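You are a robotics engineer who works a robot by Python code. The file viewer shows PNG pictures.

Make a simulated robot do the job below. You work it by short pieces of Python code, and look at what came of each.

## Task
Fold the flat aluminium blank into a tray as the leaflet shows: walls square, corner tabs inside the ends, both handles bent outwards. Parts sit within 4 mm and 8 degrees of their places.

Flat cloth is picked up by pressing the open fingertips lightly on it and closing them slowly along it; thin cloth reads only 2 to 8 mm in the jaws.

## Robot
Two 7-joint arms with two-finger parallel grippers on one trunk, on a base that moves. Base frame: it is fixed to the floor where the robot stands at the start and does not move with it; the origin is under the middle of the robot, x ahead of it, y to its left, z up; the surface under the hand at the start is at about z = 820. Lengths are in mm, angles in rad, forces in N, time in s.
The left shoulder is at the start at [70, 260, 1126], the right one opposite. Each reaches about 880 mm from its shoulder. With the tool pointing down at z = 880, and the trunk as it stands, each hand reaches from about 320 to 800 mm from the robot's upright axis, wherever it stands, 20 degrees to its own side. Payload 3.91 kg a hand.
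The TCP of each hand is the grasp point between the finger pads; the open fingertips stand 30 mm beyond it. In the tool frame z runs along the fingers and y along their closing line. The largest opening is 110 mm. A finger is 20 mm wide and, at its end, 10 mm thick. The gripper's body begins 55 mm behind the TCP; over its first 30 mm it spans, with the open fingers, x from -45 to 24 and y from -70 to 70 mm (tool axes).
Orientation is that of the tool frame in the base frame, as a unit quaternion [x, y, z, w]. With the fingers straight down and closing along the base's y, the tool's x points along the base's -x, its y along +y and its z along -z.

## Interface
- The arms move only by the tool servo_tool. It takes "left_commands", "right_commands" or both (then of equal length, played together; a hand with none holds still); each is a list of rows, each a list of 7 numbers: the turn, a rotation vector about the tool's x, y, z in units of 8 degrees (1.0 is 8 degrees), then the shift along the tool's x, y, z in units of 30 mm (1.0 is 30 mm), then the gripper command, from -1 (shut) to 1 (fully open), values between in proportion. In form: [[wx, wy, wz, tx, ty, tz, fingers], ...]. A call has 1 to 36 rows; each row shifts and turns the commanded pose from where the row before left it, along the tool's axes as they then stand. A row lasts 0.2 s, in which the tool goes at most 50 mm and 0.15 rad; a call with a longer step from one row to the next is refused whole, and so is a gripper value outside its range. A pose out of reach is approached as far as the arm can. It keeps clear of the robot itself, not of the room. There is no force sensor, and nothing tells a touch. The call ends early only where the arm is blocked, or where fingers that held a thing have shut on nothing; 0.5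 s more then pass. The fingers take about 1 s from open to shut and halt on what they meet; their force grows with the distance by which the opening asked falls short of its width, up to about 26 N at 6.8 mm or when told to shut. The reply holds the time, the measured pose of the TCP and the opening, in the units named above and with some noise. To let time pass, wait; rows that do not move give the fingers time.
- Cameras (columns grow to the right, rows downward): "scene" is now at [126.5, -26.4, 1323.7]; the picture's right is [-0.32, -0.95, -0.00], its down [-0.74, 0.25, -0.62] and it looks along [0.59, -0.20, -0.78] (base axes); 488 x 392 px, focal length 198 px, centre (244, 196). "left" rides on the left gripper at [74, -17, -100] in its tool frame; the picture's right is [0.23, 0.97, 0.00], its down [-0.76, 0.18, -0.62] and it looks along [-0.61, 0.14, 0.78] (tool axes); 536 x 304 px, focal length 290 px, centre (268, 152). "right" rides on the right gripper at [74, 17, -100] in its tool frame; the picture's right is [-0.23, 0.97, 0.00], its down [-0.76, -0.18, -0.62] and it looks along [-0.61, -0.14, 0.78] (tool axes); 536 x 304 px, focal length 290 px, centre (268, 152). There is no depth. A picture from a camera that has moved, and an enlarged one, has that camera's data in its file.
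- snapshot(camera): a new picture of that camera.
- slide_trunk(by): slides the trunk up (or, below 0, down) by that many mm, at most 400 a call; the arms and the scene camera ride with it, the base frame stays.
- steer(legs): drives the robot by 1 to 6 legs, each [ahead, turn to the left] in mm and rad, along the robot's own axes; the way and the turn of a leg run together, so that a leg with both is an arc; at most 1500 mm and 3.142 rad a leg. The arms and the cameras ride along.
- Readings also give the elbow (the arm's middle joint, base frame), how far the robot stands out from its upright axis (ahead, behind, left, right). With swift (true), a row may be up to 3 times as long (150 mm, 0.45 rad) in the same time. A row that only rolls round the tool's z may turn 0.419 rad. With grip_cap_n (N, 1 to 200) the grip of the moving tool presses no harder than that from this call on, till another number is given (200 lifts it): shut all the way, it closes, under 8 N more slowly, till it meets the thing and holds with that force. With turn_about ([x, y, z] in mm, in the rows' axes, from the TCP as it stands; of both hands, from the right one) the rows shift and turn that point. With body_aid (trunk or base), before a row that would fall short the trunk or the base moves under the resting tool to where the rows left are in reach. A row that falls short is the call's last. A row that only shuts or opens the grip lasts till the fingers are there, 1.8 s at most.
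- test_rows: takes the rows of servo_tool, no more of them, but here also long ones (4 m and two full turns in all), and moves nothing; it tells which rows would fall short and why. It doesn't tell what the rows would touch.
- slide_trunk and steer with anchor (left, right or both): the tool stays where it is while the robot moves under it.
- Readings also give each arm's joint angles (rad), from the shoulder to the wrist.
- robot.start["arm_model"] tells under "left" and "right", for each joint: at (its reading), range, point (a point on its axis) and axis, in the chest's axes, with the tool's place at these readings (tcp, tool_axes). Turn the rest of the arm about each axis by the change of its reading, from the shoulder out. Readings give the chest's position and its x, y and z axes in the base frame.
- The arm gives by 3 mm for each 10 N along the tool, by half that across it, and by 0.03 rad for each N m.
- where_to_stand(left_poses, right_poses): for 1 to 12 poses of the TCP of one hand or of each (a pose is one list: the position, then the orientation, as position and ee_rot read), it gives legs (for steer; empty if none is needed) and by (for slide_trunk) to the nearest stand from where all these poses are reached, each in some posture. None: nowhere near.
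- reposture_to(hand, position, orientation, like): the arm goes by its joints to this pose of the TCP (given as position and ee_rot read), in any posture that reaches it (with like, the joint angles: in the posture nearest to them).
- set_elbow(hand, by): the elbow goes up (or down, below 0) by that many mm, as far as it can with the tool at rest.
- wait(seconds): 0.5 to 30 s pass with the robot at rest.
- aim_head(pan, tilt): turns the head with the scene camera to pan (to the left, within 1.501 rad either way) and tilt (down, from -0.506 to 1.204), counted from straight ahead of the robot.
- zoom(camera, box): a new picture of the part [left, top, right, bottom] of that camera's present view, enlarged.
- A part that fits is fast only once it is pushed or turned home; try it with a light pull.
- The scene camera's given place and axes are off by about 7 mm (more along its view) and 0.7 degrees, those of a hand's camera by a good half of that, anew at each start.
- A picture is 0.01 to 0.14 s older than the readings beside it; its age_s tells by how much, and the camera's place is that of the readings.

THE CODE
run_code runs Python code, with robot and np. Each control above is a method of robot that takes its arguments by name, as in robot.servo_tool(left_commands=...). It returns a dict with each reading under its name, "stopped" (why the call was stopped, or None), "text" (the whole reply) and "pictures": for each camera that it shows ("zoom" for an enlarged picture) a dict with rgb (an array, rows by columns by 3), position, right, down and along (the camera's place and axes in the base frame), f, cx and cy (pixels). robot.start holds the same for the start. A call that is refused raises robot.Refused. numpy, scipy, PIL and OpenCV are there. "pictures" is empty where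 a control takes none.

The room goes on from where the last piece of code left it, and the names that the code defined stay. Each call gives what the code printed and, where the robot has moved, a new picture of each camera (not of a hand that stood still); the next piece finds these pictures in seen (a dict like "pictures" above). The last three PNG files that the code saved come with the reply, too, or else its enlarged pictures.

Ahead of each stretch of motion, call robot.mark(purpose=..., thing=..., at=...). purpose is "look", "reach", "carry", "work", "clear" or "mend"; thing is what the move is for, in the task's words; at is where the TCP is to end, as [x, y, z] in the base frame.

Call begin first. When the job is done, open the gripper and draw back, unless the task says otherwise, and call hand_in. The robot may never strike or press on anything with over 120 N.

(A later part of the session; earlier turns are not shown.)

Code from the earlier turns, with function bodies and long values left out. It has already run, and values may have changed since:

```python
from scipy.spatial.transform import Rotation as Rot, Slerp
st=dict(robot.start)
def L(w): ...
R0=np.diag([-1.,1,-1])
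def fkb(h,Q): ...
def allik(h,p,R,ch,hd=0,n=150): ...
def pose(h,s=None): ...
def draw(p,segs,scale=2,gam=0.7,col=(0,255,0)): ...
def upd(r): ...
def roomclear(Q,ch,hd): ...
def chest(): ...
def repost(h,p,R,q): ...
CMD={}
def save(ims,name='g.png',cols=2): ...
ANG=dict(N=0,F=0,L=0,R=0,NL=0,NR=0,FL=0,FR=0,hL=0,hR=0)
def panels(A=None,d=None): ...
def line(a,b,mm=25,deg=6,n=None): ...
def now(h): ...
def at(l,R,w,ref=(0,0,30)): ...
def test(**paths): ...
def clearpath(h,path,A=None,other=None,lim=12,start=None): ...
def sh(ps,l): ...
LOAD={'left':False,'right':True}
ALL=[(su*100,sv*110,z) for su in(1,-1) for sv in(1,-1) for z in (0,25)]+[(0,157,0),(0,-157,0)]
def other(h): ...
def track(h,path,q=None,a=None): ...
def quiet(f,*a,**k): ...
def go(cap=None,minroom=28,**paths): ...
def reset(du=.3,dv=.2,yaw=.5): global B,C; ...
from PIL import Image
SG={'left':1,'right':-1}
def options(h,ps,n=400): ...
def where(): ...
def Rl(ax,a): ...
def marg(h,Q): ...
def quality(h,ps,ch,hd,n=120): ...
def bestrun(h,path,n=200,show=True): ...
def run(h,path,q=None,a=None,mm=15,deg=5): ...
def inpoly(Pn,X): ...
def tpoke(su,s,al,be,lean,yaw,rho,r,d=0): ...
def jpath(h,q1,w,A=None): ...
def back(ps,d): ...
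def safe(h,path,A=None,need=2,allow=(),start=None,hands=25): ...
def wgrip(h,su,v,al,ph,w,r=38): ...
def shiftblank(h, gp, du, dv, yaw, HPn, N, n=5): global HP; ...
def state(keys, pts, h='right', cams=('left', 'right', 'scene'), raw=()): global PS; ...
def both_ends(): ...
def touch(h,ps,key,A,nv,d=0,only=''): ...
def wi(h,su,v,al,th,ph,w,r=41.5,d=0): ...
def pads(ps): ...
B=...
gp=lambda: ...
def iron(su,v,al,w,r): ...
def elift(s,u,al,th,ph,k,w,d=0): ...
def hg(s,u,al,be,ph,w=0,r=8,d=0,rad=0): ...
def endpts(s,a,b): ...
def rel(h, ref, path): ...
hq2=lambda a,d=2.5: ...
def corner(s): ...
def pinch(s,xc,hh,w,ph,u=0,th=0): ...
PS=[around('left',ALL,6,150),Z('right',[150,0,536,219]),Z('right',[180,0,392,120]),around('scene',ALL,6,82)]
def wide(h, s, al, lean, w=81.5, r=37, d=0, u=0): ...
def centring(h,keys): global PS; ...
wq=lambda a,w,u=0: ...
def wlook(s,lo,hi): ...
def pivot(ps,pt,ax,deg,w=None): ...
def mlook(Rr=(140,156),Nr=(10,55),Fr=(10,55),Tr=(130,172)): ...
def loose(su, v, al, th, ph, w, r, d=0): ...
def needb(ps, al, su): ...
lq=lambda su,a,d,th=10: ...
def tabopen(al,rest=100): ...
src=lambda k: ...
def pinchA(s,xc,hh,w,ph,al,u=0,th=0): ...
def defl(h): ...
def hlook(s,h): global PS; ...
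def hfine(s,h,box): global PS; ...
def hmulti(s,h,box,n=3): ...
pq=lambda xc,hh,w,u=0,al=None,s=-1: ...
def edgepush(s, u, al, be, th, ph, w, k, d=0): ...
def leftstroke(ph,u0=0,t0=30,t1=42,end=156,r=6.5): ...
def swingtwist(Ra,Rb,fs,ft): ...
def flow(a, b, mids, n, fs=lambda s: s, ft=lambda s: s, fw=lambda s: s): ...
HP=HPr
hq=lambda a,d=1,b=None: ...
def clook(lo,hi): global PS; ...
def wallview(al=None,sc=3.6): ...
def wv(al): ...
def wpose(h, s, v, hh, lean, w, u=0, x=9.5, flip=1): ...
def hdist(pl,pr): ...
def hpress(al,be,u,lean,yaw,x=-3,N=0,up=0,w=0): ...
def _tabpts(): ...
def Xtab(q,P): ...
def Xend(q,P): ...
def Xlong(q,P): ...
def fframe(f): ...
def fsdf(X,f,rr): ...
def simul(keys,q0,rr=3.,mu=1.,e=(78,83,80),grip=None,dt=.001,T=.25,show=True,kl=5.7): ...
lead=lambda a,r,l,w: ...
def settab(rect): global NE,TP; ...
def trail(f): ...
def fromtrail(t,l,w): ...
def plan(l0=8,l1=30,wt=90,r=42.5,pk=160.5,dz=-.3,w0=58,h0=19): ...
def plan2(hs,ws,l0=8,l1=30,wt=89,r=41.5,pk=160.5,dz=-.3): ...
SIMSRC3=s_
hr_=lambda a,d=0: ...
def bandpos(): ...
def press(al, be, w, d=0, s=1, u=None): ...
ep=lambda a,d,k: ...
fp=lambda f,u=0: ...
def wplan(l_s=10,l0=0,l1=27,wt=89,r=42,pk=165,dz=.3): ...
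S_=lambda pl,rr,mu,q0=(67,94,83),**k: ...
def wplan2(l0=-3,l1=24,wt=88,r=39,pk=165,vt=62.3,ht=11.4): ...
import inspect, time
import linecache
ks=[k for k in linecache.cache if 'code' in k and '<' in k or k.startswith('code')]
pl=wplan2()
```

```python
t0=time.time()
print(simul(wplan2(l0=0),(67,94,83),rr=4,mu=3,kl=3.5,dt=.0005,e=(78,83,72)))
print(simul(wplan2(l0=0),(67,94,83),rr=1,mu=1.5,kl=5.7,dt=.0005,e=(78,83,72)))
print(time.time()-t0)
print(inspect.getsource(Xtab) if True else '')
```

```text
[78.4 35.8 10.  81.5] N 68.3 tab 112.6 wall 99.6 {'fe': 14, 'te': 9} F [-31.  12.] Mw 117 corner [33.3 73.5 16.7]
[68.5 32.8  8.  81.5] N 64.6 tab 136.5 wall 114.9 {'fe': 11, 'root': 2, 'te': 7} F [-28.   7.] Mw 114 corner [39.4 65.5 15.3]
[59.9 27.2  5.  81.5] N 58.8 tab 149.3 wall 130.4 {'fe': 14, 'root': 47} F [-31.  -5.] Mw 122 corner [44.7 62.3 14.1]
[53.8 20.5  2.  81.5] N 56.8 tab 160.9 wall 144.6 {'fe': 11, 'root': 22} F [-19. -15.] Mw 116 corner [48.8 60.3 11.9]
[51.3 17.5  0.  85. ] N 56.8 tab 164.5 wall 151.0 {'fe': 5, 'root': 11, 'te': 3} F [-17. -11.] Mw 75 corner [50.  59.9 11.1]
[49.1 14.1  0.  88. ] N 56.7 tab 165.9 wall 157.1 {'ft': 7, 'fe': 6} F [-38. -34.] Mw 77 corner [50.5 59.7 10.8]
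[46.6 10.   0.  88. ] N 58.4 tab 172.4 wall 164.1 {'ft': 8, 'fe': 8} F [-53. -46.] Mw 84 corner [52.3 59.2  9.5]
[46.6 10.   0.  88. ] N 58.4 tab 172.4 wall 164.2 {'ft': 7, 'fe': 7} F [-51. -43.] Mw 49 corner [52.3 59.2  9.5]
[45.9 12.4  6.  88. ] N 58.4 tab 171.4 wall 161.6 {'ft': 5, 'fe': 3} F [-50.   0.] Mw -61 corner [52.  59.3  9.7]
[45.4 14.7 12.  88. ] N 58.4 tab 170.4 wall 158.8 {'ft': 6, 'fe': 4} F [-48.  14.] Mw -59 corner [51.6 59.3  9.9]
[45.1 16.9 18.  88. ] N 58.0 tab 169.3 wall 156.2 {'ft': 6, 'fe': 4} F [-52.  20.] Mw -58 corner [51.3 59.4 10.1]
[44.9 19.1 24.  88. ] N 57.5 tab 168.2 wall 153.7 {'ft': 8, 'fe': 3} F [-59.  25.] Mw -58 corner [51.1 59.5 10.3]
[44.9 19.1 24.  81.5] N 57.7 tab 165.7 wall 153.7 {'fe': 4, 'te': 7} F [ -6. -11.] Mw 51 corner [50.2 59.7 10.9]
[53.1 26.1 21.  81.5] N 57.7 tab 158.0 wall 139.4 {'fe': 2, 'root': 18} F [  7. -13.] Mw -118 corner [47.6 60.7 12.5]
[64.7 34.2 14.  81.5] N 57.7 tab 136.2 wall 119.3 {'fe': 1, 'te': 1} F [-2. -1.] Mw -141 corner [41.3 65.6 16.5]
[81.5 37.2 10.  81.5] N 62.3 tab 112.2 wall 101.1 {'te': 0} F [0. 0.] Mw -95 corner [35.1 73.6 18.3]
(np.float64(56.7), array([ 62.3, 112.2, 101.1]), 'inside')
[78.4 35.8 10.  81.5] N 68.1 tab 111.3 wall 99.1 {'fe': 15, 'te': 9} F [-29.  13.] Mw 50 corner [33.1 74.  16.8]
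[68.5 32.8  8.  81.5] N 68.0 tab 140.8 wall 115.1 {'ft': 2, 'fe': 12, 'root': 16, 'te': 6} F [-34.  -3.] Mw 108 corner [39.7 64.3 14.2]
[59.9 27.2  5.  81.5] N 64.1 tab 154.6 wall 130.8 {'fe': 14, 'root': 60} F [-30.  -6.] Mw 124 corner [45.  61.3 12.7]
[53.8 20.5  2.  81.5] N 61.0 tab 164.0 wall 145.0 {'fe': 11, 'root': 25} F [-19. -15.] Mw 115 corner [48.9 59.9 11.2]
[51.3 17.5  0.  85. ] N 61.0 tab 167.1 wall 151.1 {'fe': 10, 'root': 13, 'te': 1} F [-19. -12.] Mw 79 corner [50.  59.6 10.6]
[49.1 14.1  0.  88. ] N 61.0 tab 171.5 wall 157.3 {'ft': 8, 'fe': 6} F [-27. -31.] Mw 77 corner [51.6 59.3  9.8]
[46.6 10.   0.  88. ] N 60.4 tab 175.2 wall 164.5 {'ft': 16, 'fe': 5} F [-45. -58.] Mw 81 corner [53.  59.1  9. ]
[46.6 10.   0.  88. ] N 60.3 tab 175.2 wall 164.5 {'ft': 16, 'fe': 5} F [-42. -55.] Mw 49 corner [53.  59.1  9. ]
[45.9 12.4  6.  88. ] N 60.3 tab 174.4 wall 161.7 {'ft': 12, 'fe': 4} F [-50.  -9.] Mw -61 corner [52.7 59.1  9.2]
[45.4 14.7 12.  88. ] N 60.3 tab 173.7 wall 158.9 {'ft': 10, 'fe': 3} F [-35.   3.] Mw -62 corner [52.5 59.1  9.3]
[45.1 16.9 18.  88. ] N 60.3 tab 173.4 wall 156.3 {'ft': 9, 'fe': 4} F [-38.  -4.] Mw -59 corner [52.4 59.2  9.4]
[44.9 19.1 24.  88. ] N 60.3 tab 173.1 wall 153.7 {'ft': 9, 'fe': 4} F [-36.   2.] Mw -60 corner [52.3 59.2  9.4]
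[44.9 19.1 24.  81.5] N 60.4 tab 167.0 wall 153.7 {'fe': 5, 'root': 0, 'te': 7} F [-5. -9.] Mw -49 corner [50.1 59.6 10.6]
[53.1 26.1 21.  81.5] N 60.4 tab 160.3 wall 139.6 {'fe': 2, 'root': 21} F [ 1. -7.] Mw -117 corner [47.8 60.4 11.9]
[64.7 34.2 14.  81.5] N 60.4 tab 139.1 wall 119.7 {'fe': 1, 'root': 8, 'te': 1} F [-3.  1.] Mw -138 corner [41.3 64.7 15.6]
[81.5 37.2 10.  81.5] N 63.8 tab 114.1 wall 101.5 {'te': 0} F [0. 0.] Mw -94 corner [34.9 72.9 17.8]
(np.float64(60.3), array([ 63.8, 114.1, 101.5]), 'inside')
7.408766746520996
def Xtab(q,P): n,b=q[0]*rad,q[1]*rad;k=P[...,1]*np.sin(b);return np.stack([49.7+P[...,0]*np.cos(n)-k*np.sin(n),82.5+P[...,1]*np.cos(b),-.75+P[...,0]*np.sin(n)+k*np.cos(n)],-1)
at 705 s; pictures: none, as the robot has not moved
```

```python
reset(8.3,-.3,-.85);ANG.update(L=83.1,hL=76,N=67,F=67.5)
a0=now('left');a1=sh(back(a0,16),(0,0,6));w0=fp(lead(68,38,10,90));wh=back(w0,26)
print(pads(a1),pads(wh),pads(w0))
mid=flow(a1,wh,[(-2,103,72)],9)
pL=line(a0,a1,n=2)+mid+line(wh,w0,n=2)
print(np.array([L(p+30*R[:,2]) for p,R,w in pL]).round().T)
print(clearpath('left',pL,None,other('left')))
pl=wplan2(l0=0);allp=pL+[fp(f) for f in pl]
print(run('left',pL),run('left',allp))
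Q=quiet(track,'left',allp);ch,hd=chest();print(np.c_[Q.round(2),marg('left',Q).round(2),roomclear(Q,ch,hd).round()])
test(left=allp)
```

```text
[[-3.4, 117.7, 49.2], [-3.3, 75.0, 66.4]] [[45.0, 122.2, 56.5], [-45.0, 122.2, 56.5]] [[45.0, 117.7, 30.9], [-45.0, 117.7, 30.9]]
[[  9.   4.   2.  -0.  -2.  -2.  -2.  -2.  -2.  -1.   0.   0.   0.]
 [ 96.  98.  99. 101. 102. 103. 105. 107. 109. 111. 113. 111. 108.]
 [ 54.  63.  67.  70.  72.  72.  71.  70.  67.  63.  58.  45.  33.]]
{'tip+1:hL': 4.5, 'fin+1:hL': 10.3, 'tip-1:hL': 4.5, 'tip+1:L': 9.3, 'tip-1:L': 9.3, 'fin-1:hL': 10.3}
(0.03, 62.0, array([ 0.34, -0.29,  0.38,  1.44, -0.98, -1.83, -0.88])) (0.03, 62.0, array([ 0.35, -0.31,  0.37,  1.42, -1.05, -1.84, -0.79]))
[[ -0.03  -0.04  -0.     1.82  -0.6   -1.07   0.74   0.36  68.  ]
 [ -0.04  -0.06   0.02   1.86  -0.66  -1.1    0.78   0.35  71.  ]
 [  0.02  -0.04   0.05   1.85  -0.87  -1.19   0.79   0.36  62.  ]
 [  0.1   -0.07   0.12   1.82  -1.17  -1.28   0.83   0.29  69.  ]
 [  0.18  -0.27   0.4    1.77  -1.44  -1.46   0.6    0.03 121.  ]
 [  0.24  -0.37   0.54   1.73  -1.44  -1.61   0.28   0.03 121.  ]
 [  0.28  -0.37   0.54   1.67  -1.44  -1.68   0.1    0.03 121.  ]
 [  0.22  -0.37   0.4    1.74  -0.84  -1.75  -0.55   0.03 121.  ]
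 [  0.27  -0.37   0.42   1.68  -0.89  -1.82  -0.69   0.03 121.  ]
 [  0.31  -0.36   0.44   1.61  -0.93  -1.88  -0.82   0.04 121.  ]
 [  0.36  -0.35   0.46   1.52  -0.97  -1.93  -0.96   0.05 121.  ]
 [  0.35  -0.32   0.42   1.48  -0.97  -1.88  -0.92   0.08 121.  ]
 [  0.34  -0.29   0.38   1.44  -0.97  -1.83  -0.88   0.11 121.  ]
 [  0.34  -0.29   0.36   1.44  -0.97  -1.83  -0.86   0.11 121.  ]
 [  0.34  -0.3    0.32   1.43  -0.96  -1.82  -0.83   0.11 121.  ]
 [  0.33  -0.27   0.23   1.41  -0.95  -1.8   -0.76   0.13 121.  ]
 [  0.34  -0.23   0.11   1.38  -0.93  -1.78  -0.68   0.17 121.  ]
 [  0.35  -0.2    0.     1.34  -0.91  -1.76  -0.6    0.2  121.  ]
 [  0.36  -0.18  -0.06   1.32  -0.89  -1.76  -0.56   0.22 121.  ]
 [  0.36  -0.17  -0.08   1.3   -0.89  -1.74  -0.55   0.23 121.  ]
 [  0.36  -0.16  -0.1    1.29  -0.88  -1.72  -0.54   0.24 121.  ]
 [  0.36  -0.16  -0.1    1.29  -0.88  -1.72  -0.54   0.24 121.  ]
 [  0.34  -0.2    0.05   1.31  -0.92  -1.7   -0.63   0.2  121.  ]
 [  0.33  -0.26   0.21   1.33  -0.97  -1.69  -0.72   0.15 121.  ]
 [  0.34  -0.31   0.38   1.32  -1.01  -1.69  -0.82   0.09 121.  ]
 [  0.37  -0.36   0.57   1.31  -1.06  -1.7   -0.93   0.04 121.  ]
 [  0.37  -0.36   0.57   1.31  -1.06  -1.7   -0.93   0.04 121.  ]
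 [  0.37  -0.36   0.54   1.35  -1.06  -1.75  -0.9    0.04 121.  ]
 [  0.35  -0.33   0.41   1.4   -1.04  -1.8   -0.82   0.07 121.  ]
 [  0.35  -0.31   0.37   1.42  -1.04  -1.84  -0.79   0.09 121.  ]]
30 rows: every row is in reach
at 705 s; pictures: scene
```

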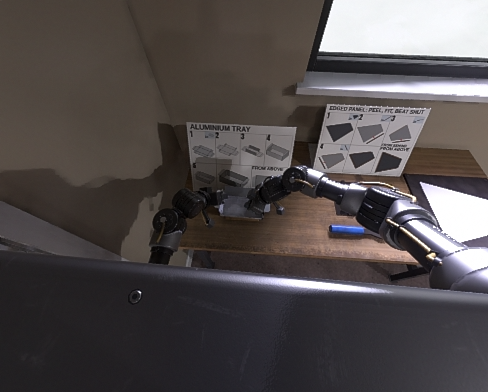

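```python
rest=[fp(f) for f in pl]
for nm,fs,ft in (('same',lambda s:s,lambda s:s),('lean first',lambda s:s*1.6,lambda s:s),('lean first2',lambda s:s*2,lambda s:s*1.3-.3),('roll first',lambda s:s,lambda s:s*1.6),('roll first2',lambda s:s*1.4-.4,lambda s:s*1.6)):
    p_=line(a0,a1,n=2)+flow(a1,wh,[(-2,103,72)],10,fs,ft)+line(wh,w0,n=2)
    print(nm,run('left',p_),run('left',p_+rest))
for side,bk in ((0,20),(-10,15),(-5,10),(5,10),(-15,10)):
    m=at((-2,103,74),B@Rl('x',-side)@Rl('y',-bk)@Rl('z',-45*SG['left'])@R0,68)
    p_=line(a0,a1,n=2)+line(a1,m,n=5)+line(m,wh,n=5)+line(wh,w0,n=2)
    print(side,bk,run('left',p_),run('left',p_+rest),clearpath('left',p_,None,other('left')))
q0=bestrun('left',[wh,w0]+rest,n=600);Q=quiet(track,'left',[w0]+rest,q0,wh);print(np.c_[Q.round(2),marg('left',Q).round(2),roomclear(Q,ch,hd).round()])
print([ (j['range']) for j in robot.start['arm_model']['left']['joints']] if 'joints' in robot.start['arm_model']['left'] else robot.start['arm_model']['left'].keys())
```

```text
same (0.03, 62.0, array([ 0.34, -0.29,  0.38,  1.44, -0.98, -1.83, -0.88])) (0.03, 62.0, array([ 0.35, -0.31,  0.37,  1.42, -1.05, -1.84, -0.79]))
lean first (0.03, 68.0, array([ 0.36, -0.3 ,  0.42,  1.42, -1.08, -1.84, -0.81])) (0.03, 68.0, array([ 0.37, -0.32,  0.42,  1.39, -1.16, -1.85, -0.71]))
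lean first2 (0.03, 68.0, array([ 0.36, -0.3 ,  0.43,  1.42, -1.1 , -1.85, -0.8 ])) (0.03, 68.0, array([ 0.38, -0.32,  0.43,  1.39, -1.19, -1.86, -0.69]))
roll first (0.03, -34.0, array([ 0.87,  0.39, -1.16,  1.35, -1.36, -0.52,  0.72])) (0.03, -34.0, array([ 0.88,  0.36, -1.17,  1.34, -1.37, -0.52,  0.75]))
roll first2 (0.03, -34.0, array([ 0.87,  0.39, -1.16,  1.35, -1.36, -0.52,  0.72])) (0.03, -34.0, array([ 0.88,  0.36, -1.17,  1.34, -1.37, -0.52,  0.75]))
0 20 (0.03, 57.0, array([ 0.36, -0.3 ,  0.44,  1.41, -1.11, -1.85, -0.79])) (0.03, 57.0, array([ 0.38, -0.32,  0.44,  1.38, -1.21, -1.86, -0.68])) {'tip+1:hL': 4.5, 'fin+1:hL': 10.3, 'tip-1:L': 7.8, 'tip-1:hL': 4.5, 'tip+1:L': 9.3, 'fin-1:hL': 10.3}
-10 15 (0.03, 61.0, array([ 0.36, -0.3 ,  0.44,  1.41, -1.11, -1.85, -0.79])) (0.03, 61.0, array([ 0.38, -0.32,  0.44,  1.38, -1.21, -1.86, -0.68])) {'tip+1:hL': 4.5, 'fin+1:hL': 10.3, 'tip-1:L': 7.8, 'tip-1:hL': 4.5, 'tip-1:NL': 11.5, 'tip+1:L': 9.3, 'fin-1:hL': 10.3}
-5 10 (0.03, 67.0, array([ 0.36, -0.3 ,  0.44,  1.41, -1.11, -1.85, -0.79])) (0.03, 67.0, array([ 0.38, -0.32,  0.44,  1.38, -1.21, -1.86, -0.68])) {'tip+1:hL': 4.5, 'fin+1:hL': 10.3, 'tip-1:L': 9.3, 'tip-1:hL': 4.5, 'tip+1:L': 9.3, 'fin-1:hL': 10.3}
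5 10 (0.03, 68.0, array([ 0.36, -0.3 ,  0.44,  1.41, -1.11, -1.85, -0.79])) (0.03, 68.0, array([ 0.38, -0.32,  0.44,  1.38, -1.21, -1.86, -0.68])) {'tip+1:hL': 4.5, 'fin+1:hL': 10.3, 'tip-1:hL': 4.5, 'tip+1:L': 9.3, 'tip-1:L': 9.3, 'fin-1:hL': 10.3}
-15 10 (0.03, 65.0, array([ 0.36, -0.3 ,  0.44,  1.41, -1.11, -1.85, -0.79])) (0.03, 65.0, array([ 0.38, -0.32,  0.44,  1.38, -1.21, -1.86, -0.68])) {'tip+1:hL': 4.5, 'fin+1:hL': 10.3, 'body:other': 45, 'tip-1:L': 8.4, 'tip-1:hL': 4.5, 'tip-1:NL': 11.6, 'tip+1:L': 9.3, 'fin-1:hL': 10.3}
margin 0.08 room 93.0 from [ 0.35 -0.02 -0.4   1.53  0.92 -1.92 -2.06] to [ 0.32 -0.1  -0.35  1.46  0.86 -1.82 -2.04]
[[  0.33  -0.08  -0.34   1.45   0.92  -1.83  -2.12   0.18 108.  ]
 [  0.33  -0.09  -0.36   1.45   0.92  -1.82  -2.1    0.18 112.  ]
 [  0.34  -0.1   -0.38   1.44   0.93  -1.82  -2.09   0.19 117.  ]
 [  0.35  -0.1   -0.43   1.41   0.93  -1.8   -2.04   0.21 120.  ]
 [  0.36  -0.1   -0.51   1.37   0.94  -1.78  -1.98   0.22 121.  ]
 [  0.38  -0.1   -0.58   1.33   0.95  -1.76  -1.94   0.24 121.  ]
 [  0.4   -0.1   -0.62   1.3    0.95  -1.76  -1.9    0.25 121.  ]
 [  0.39  -0.11  -0.61   1.29   0.95  -1.74  -1.91   0.26 121.  ]
 [  0.39  -0.12  -0.6    1.27   0.95  -1.72  -1.91   0.28 121.  ]
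 [  0.39  -0.12  -0.6    1.27   0.95  -1.72  -1.91   0.28 121.  ]
 [  0.35  -0.16  -0.44   1.32   0.91  -1.7   -2.01   0.24 121.  ]
 [  0.32  -0.21  -0.27   1.35   0.87  -1.69  -2.11   0.19 121.  ]
 [  0.31  -0.27  -0.11   1.37   0.82  -1.69  -2.2    0.13 121.  ]
 [  0.32  -0.32   0.06   1.37   0.78  -1.7   -2.3    0.08 121.  ]
 [  0.32  -0.32   0.06   1.37   0.78  -1.7   -2.3    0.08 121.  ]
 [  0.31  -0.27  -0.04   1.4    0.8   -1.74  -2.24   0.13 121.  ]
 [  0.31  -0.17  -0.26   1.44   0.85  -1.78  -2.1    0.22 121.  ]
 [  0.32  -0.1   -0.35   1.46   0.85  -1.82  -2.04   0.19 115.  ]]
dict_keys(['at', 'range', 'point', 'axis', 'slides', 'tcp', 'tool_axes'])
at 705 s; pictures: none, as the robot has not moved
```

```python
def jp2(h,q0,q1,w,A=None):
    ch,hd=chest();Rz=Rot.from_euler('z',hd).as_matrix();Q=q0+np.linspace(0,1,11)[:,None]*(q1-q0);pp,RR,Ps,As=fkb(h,Q)
    P=[(Rz@p+ch,Rz@R,w) for p,R in zip(pp,RR)];print(np.array([L(p+30*R[:,2]) for p,R,w in P]).round().T);print('room',roomclear(Q,ch,hd).round() if h=='left' else '',clearpath(h,P,A,other(h),start=P[0],lim=20))
a1=sh(back((*now('left')[:2],52),14),(0,0,18));wh=back(w0,42);print(pads(a1),pads(wh))
qa=run('left',[a1])[2];q0=bestrun('left',[wh,w0]+rest,n=600);options('left',wh)
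jp2('left',qa,q0,52)
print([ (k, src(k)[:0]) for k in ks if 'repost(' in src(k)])
```

```text
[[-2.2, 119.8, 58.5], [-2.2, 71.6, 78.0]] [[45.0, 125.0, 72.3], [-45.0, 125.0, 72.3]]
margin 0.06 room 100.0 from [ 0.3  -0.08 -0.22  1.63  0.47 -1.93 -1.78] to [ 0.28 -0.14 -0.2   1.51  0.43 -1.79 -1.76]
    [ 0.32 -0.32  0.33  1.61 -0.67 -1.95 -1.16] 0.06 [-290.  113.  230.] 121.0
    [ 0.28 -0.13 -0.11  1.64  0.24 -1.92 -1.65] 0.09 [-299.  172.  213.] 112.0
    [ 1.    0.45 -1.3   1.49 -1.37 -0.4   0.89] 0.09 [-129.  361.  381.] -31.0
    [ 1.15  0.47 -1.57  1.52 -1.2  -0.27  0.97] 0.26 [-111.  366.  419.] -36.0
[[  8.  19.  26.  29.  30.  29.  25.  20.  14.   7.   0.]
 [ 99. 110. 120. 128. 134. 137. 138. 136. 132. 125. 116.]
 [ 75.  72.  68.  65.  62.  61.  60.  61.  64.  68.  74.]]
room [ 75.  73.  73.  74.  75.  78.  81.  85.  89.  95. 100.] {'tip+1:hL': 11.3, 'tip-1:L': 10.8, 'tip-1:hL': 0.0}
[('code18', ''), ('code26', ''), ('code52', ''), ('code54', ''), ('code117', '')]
at 705 s; pictures: none, as the robot has not moved
```

```python
a1=sh(back((*now('left')[:2],52),14),(0,2,26));qa=run('left',[a1])[2]
for hb in (42,52):
    wh=back(w0,hb);ch,hd=chest();Q,mg,el=allik('left',wh[0],wh[1],ch,hd,800);ok=(Q[:,0]<.6)&(Q[:,5]<-1.6)&(np.abs(Q[:,2])<1);Q=Q[ok]
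    for q5 in (-.5,-.1,.3):
        q=Q[np.argmin(np.abs(Q[:,4]-q5))];print(hb,q.round(2),run('left',[w0]+rest,q,wh));jp2('left',qa,q,52)
print(robot.start['arm_model']['left']['range'])
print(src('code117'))
```

```text
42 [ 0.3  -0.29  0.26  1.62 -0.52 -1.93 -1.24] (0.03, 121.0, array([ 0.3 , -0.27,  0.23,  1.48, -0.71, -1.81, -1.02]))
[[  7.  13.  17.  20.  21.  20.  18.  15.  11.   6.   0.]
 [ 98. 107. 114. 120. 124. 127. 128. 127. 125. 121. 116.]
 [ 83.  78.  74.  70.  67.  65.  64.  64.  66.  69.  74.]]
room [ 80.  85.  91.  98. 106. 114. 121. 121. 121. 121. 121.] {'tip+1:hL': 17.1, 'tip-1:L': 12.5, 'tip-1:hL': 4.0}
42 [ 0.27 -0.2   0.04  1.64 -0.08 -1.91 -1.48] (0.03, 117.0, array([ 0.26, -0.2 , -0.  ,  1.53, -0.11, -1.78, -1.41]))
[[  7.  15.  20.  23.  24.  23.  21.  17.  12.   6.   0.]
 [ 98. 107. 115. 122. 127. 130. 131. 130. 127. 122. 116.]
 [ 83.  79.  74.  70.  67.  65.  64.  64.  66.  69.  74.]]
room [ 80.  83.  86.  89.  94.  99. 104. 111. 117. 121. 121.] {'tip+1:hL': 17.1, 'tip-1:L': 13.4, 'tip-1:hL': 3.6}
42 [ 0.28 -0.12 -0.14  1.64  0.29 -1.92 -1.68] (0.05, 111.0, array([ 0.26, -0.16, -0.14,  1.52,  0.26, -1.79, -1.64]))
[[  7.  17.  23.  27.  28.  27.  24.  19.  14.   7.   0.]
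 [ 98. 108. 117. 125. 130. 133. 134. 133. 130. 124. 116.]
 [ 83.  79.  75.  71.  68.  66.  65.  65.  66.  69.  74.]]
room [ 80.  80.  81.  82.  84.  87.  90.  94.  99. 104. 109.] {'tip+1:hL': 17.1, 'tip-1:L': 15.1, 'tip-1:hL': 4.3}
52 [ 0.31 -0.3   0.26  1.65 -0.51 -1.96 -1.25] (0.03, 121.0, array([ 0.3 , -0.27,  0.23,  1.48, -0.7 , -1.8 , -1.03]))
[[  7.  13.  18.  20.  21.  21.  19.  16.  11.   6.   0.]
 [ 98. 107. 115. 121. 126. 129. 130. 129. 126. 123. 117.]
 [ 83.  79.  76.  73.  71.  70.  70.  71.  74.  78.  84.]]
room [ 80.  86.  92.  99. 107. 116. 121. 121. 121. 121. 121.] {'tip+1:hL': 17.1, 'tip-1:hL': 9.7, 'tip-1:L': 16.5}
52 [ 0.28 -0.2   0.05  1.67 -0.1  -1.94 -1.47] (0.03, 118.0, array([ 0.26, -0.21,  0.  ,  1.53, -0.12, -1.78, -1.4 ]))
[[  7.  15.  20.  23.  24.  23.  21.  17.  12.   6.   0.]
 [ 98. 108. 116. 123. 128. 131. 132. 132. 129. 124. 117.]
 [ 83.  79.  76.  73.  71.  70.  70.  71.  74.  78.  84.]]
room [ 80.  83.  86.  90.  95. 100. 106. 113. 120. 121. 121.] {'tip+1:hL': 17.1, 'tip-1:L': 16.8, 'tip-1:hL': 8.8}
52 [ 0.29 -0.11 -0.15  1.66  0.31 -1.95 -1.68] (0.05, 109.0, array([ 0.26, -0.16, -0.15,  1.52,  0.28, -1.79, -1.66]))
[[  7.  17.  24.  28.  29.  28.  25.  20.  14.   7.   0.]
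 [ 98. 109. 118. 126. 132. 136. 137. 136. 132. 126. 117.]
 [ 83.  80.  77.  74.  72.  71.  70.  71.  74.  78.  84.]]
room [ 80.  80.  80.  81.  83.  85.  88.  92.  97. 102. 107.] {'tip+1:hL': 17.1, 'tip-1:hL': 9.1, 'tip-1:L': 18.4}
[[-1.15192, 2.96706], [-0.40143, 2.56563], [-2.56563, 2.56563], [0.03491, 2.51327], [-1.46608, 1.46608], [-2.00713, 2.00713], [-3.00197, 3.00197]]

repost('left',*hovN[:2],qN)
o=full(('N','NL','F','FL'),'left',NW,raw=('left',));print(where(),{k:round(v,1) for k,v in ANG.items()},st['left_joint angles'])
at 705 s; pictures: none, as the robot has not moved
```

```python
a1=sh(back((*now('left')[:2],90),14),(0,2,26));qa=run('left',[a1])[2];wh=back(w0,52);qW=q.copy()
jp2('left',qa,qW,90);safe('left',line(now('left'),a1,n=3))
```

```text
[[  7.  17.  24.  28.  29.  28.  25.  20.  14.   7.   0.]
 [ 98. 109. 118. 126. 132. 136. 137. 136. 132. 126. 117.]
 [ 83.  80.  77.  74.  72.  71.  70.  71.  74.  78.  84.]]
room [ 80.  80.  80.  81.  83.  85.  88.  92.  97. 102. 107.] {'tip-1:L': 10.8, 'tip-1:hL': 6.4}
left {}
at 705 s; pictures: none, as the robot has not moved
```

```python
a1=sh(a1,(0,2,2))
robot.mark(purpose='reach',thing='left end wall: crease it deeper so it stays square',at=w0[0].tolist())
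go(left=line(now('left'),a1,n=3));LOAD['left']=False
repost('left',*wh[:2],qW);defl('right');defl('left');print(st['left_joint angles'])
LOAD['left']=True
o=state({'L':(78,90),'hL':(68,88),'N':(60,75),'F':(60,75)},endpts(1,83,76),'left',raw=('left','right','scene'))
```

```text
right tip read-cmd: blank axes [ 0.8  0.7 10.9] tool axes [-5.9 -0.6 -9.2] turn [ 0.7 -0.7 -0.2] w 0.0 0.0 chest [-0.0023, 0.0003, 1.0] -0.3791 [1.7, 1.1, -0.393]
left tip read-cmd: blank axes [ 1.  -0.1  1. ] tool axes [-0.2  1.  -1. ] turn [ 0.  -0.1  0.1] w 90.1 90.0 chest [-0.0023, 0.0003, 1.0] -0.3791 [1.7, 1.1, -0.393]
[0.284, -0.12, -0.124, 1.665, 0.258, -1.95, -1.658]
scan L [(84.0, 0.503)]
scan hL [(74.0, 0.57), (70.0, 0.51), (77.0, 0.48)]
scan N [(68.0, 0.69), (65.0, 0.565), (61.0, 0.351)]
scan F [(66.0, 0.469)]
(array([ 8.5, -1.3, -0.3]), -0.9) {'L': 83.0, 'hL': 73.8, 'N': 67.7, 'F': 67.4} hand off [0.57 0.22 0.81] t None
at 710 s; pictures: scene, left, g.png
```

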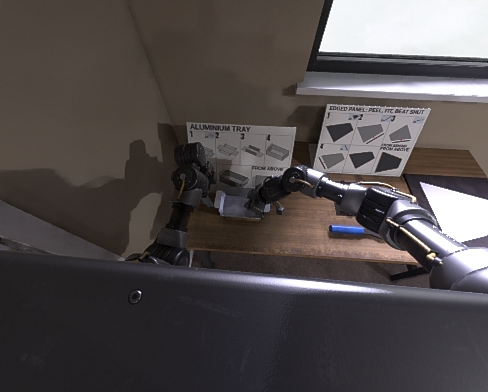

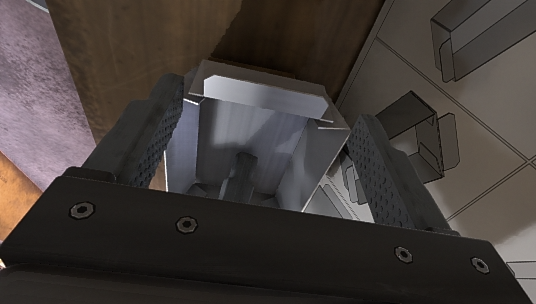

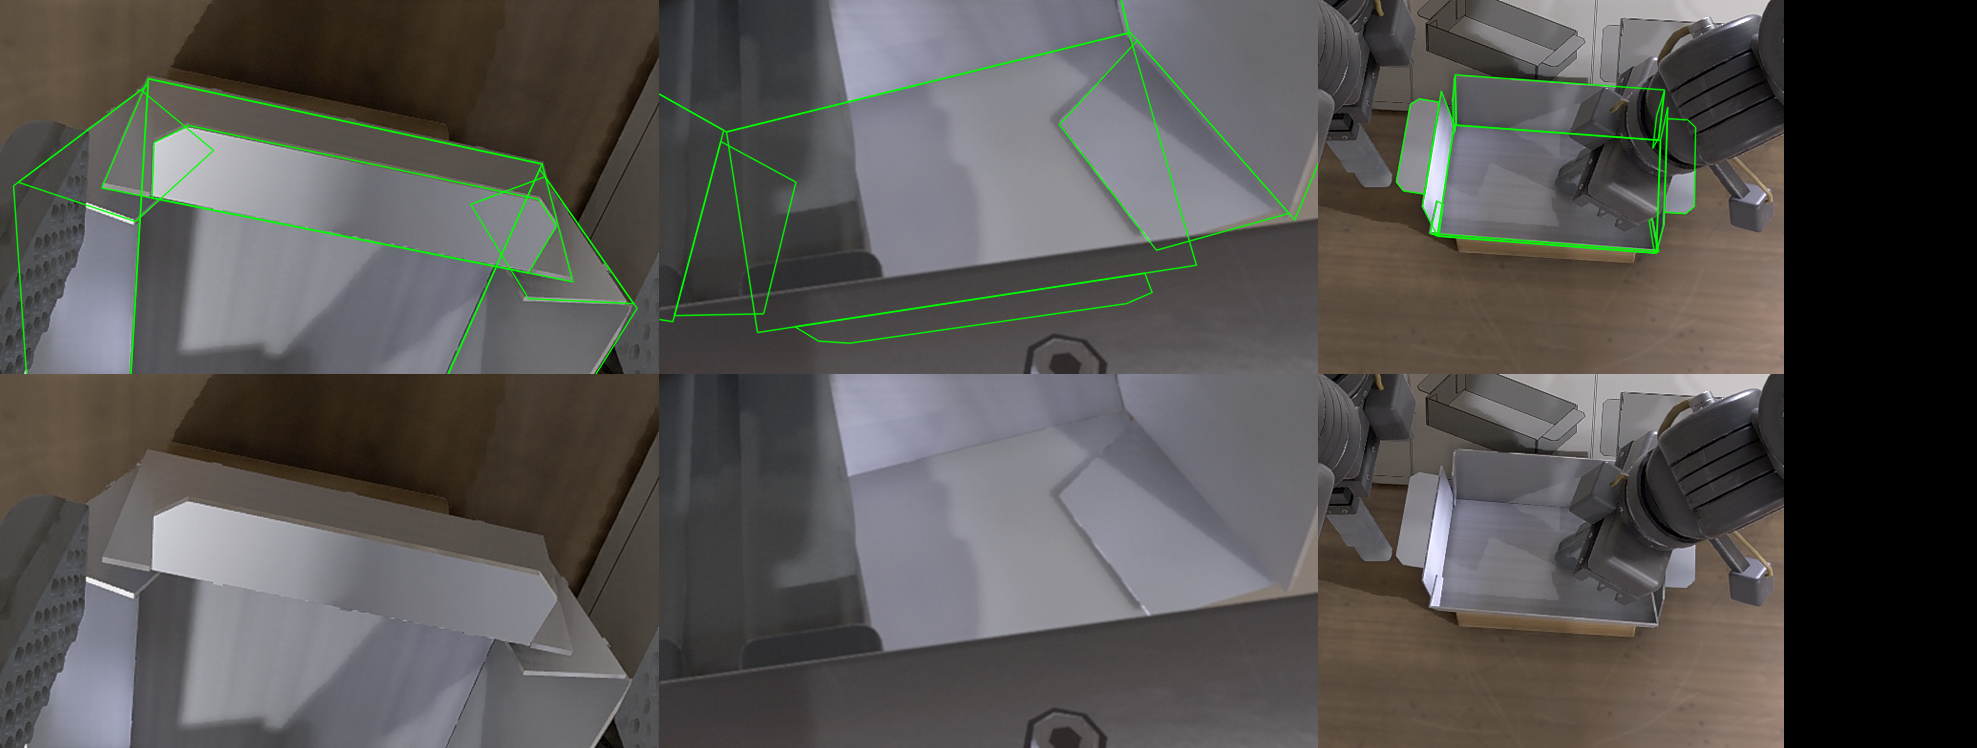

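```python
CMD['left']=(CMD['left'][0]+B@(.9*o),CMD['left'][1])
w1=fp(lead(76,37.5,10,85))
pL=line(now('left'),w0,n=4)+[w1];safe('left',pL,need=1);print(run('left',pL))
go(left=pL);defl('left')
o=state({'L':(78,90),'hL':(68,88),'N':(60,75),'F':(60,75)},endpts(1,83,76),'left');im0=np.array(Image.open('g.png'))
o2,ims=centring('left',('L','hL'));save([im0,np.hstack([ims[0],ims[1]])],'g.png',1)
```

```text
left {'tip+1:hL': 2.0, 'tip-1:hL': 2.0, 'fin+1:hL': 9.1, 'tip+1:L': 4.0, 'tip-1:L': 4.0, 'fin-1:hL': 9.1}
(0.1, 111.0, array([ 0.26, -0.15, -0.11,  1.53,  0.26, -1.79, -1.67]))
left tip read-cmd: blank axes [-0.  -0.6  0.2] tool axes [-0.6 -0.  -0.1] turn [-0.2 -0.1  0. ] w 85.0 85 chest [-0.0023, 0.0004, 1.0] -0.3792 [1.7, 1.1, -0.393]
scan L [(83.0, 0.603), (89.0, 0.278)]
scan hL [(76.0, 0.24), (72.0, 0.197), (79.0, 0.179)]
scan N [(67.0, 0.411)]
scan F [(71.0, 0.539), (67.0, 0.413)]
(array([ 8. , -1.1, -0.3]), -0.8) {'L': 83.4, 'hL': 69.3, 'N': 67.8, 'F': 67.9} hand off [-0.31 -0.57  1.86] t None
{'L': 83.5, 'hL': 75.5} true tip middle [  0.3 102.5  34.8] off [-0.3 -0.5  0.9] w 85.0
at 712 s; pictures: scene, left, g.png
```

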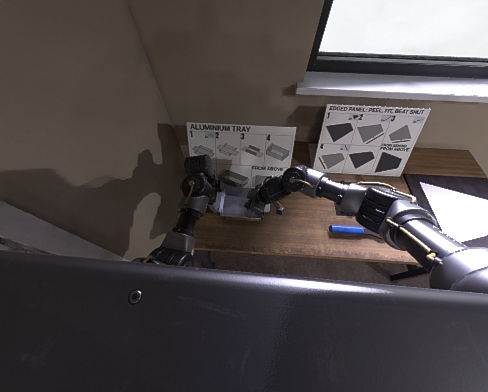

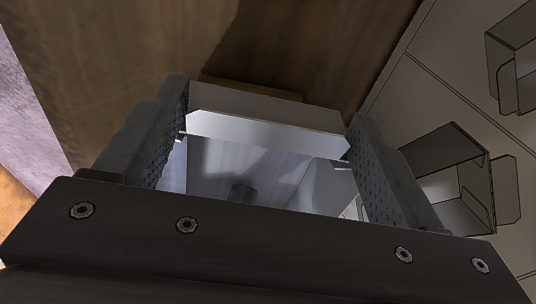

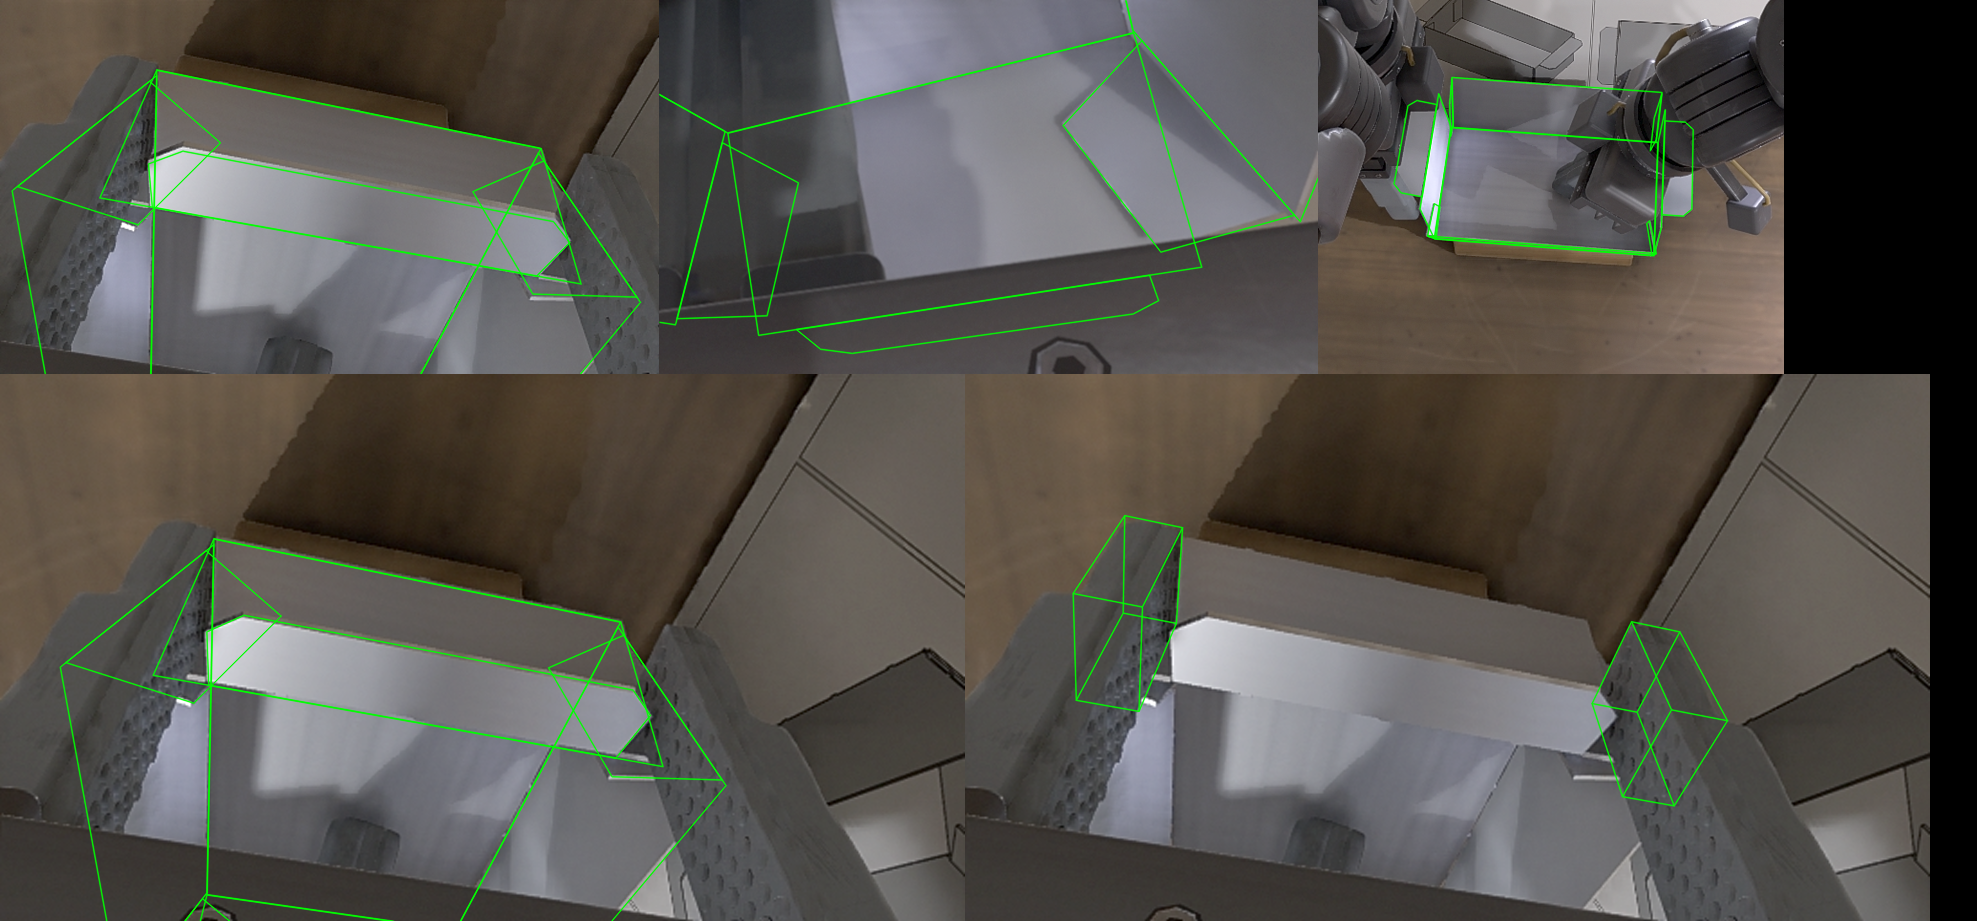

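```python
CMD['left']=(CMD['left'][0]+B@np.array([-.3,-.5,1.0]),CMD['left'][1])
cp=lambda f,Fv=0,Fh=0,u=0:sh(fp(f,u),(0,.17*Fv,.3*Fh))
K1=[(lead(80,37,10,81.5),0,0),(lead(83,37,10,81.5),0,0),(lead(85,37,10,81.5),-2,0),(lead(92,37,10,81.5),-8,0),(lead(100,37,10,81.5),-14,0),(lead(108,37,9,81.5),-19,0),(lead(116,37,8,81.5),-22,-2),(lead(124,37,6.5,81.5),-24,-4),(lead(132,37,5,81.5),-24,-7),(lead(140,37,3,81.5),-22,-10)]
pL=[cp(*k) for k in K1];print(run('left',pL))
robot.mark(purpose='work',thing='left end wall: crease it deeper so it stays square',at=fp(pl[7])[0].tolist())
go(left=pL);REF=pL[-1]
def wl(lo,hi,N=(50,68),T=(150,178)):
    o=state({'L':(lo,hi),'NL':T,'FL':T,'N':N,'F':N},endpts(1,140,76),'left');im0=np.array(Image.open('g.png'))
    o2,ims=centring('left',('L','hL'));defl('left');defl('right');t,R=pose('left');tp=CMD['left'][0]+30*CMD['left'][1][:,2]+B@o2
    ld=L(tp+R@[-9.5*SG['left'],0,0]);tr=L(tp-R@[-9.5*SG['left'],0,0]);print('lead',ld.round(1),'r',np.hypot(ld[1]-84.1,ld[2]+.75).round(1),'al',np.degrees(np.arctan2(ld[2]+.75,ld[1]-84.1)).round(1)+1,'trail',tr.round(1))
    P=panels();print('tab corners',P['NL'][1].round(1),P['FL'][1].round(1))
    save([im0,np.hstack([ims[0],draw(PS[0],[],1.8,gam=.7)])],'g.png',1);return o2
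o=wl(132,148,T=(140,172))
```

```text
(0.22, 118.0, array([ 0.3 , -0.12, -0.36,  1.43,  0.28, -1.74, -1.47]))
scan L [(142.0, 0.676), (134.0, 0.259)]
scan NL [(150.0, 0.508), (147.0, 0.482), (160.0, 0.477)]
scan FL [(150.0, 0.101), (154.0, 0.096)]
scan N [(64.0, 0.513), (56.0, 0.387)]
scan F [(61.0, 0.517)]
(array([ 7.8,  0. , -0.3]), -1.0) {'L': 145.1, 'NL': 165.5, 'FL': 160.2, 'N': 64.7, 'F': 64.8} hand off [1.1  3.67 1.16] t None
{'L': 143.9, 'hL': 74.3} true tip middle [ 1.2 64.5 21.4] off [1.1 3.7 1.4] w 81.8
left tip read-cmd: blank axes [1.1 3.7 1.1] tool axes [ 3.6  1.1 -1.3] turn [-0.   0.4 -0. ] w 81.8 81.5 chest [-0.0026, 0.0011, 1.0] -0.3792 [1.7, 1.1, -0.393]
right tip read-cmd: blank axes [ 0.9  0.8 10.9] tool axes [-6.  -0.7 -9.2] turn [ 0.8 -0.6 -0.2] w 0.0 0.0 chest [-0.0026, 0.0011, 1.0] -0.3792 [1.7, 1.1, -0.393]
lead [ 1.2 55.  21.9] r 36.9 al 143.1 trail [ 1.1 74.  21. ]
tab corners [-48.4  59.1  10.5] [46.4 59.8 11.4]
at 714 s; pictures: scene, left, g.png
```

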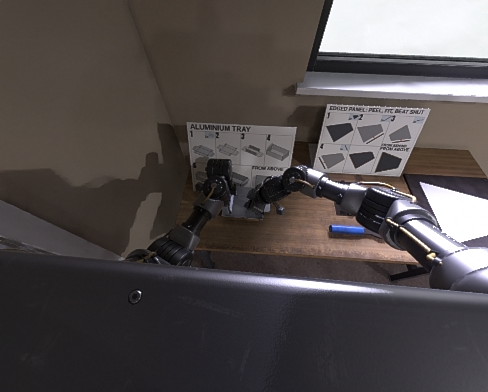

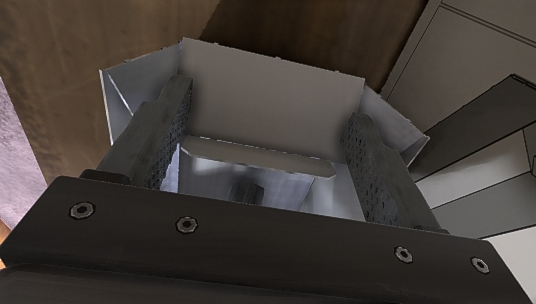

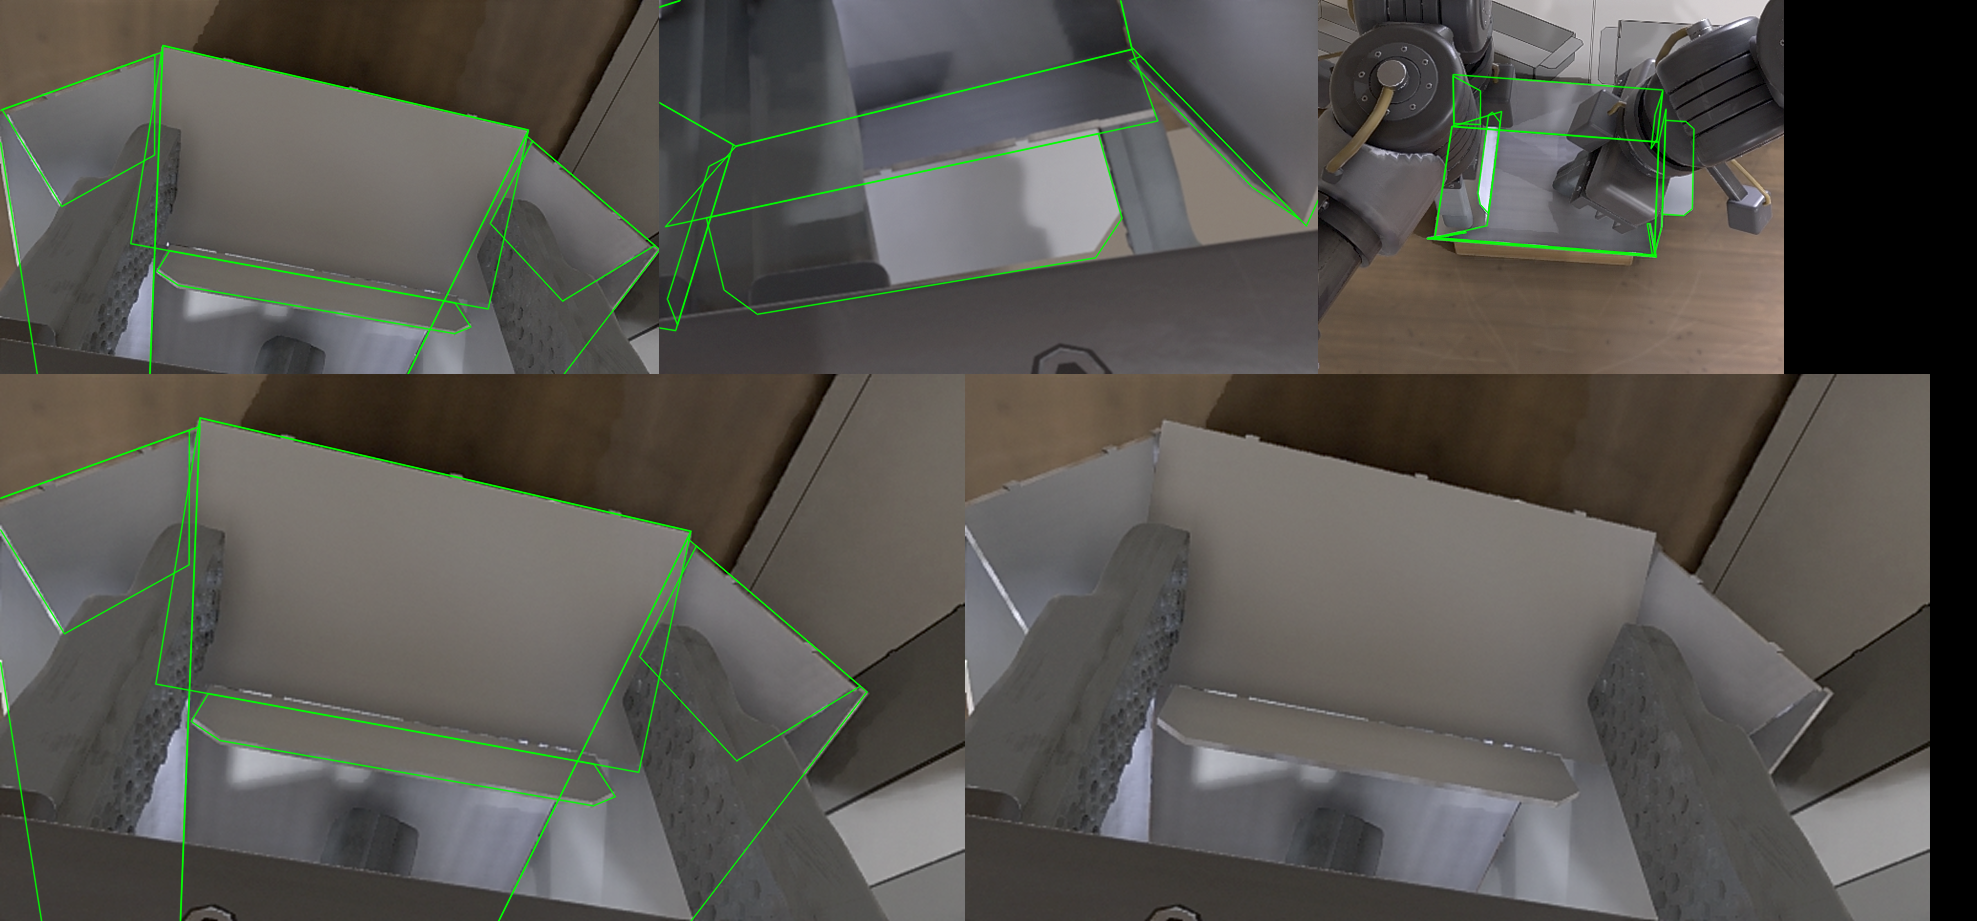

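```python
def step(K,wait=.5):
    global REF
    P_=[cp(*k) for k in K];go(left=rel('left',REF,P_));REF=P_[-1]
    if wait: upd(robot.wait(seconds=wait))
step([(lead(146,37.2,1.5,85),-19,-6,-.5),(lead(149,37.5,0,85),-19,-6,-.7),(lead(152,37.8,0,85),-19,-7,-.7)])
o=wl(147,158,T=(158,178));p,im=wallview(ANG['L']);save([np.array(Image.open('g.png')),im[:700]],'g.png',1)
```

```text
scan L [(155.0, 0.758), (149.0, 0.636)]
scan NL [(166.0, 0.686), (163.0, 0.672), (169.0, 0.618)]
scan FL [(175.0, 0.079)]
scan N [(62.0, 0.651), (59.0, 0.587)]
scan F [(58.0, 0.509)]
(array([ 7.7, -0.2, -0.3]), -0.7) {'L': 156.2, 'NL': 168.4, 'FL': 171.2, 'N': 61.8, 'F': 61.8} hand off [0.62 0.8  0.86] t None
{'L': 156.8, 'hL': 73.5} true tip middle [ 0.3 57.9 16.2] off [0.7 0.3 0.7] w 84.3
left tip read-cmd: blank axes [0.6 0.6 0.3] tool axes [ 0.6  0.6 -0.3] turn [-0.3  0.2 -0. ] w 84.3 85 chest [-0.0024, 0.0008, 1.0] -0.3792 [1.7, 1.1, -0.393]
right tip read-cmd: blank axes [ 0.9  0.8 10.9] tool axes [-6.  -0.7 -9.2] turn [ 0.8 -0.6 -0.2] w 0.0 0.0 chest [-0.0024, 0.0008, 1.0] -0.3792 [1.7, 1.1, -0.393]
lead [ 0.2 48.4 16.1] r 39.5 al 155.7 trail [ 0.3 67.4 16.2]
tab corners [-50.   58.8  10. ] [51.  58.6  9.4]
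at 716 s; pictures: scene, left, g.png
```

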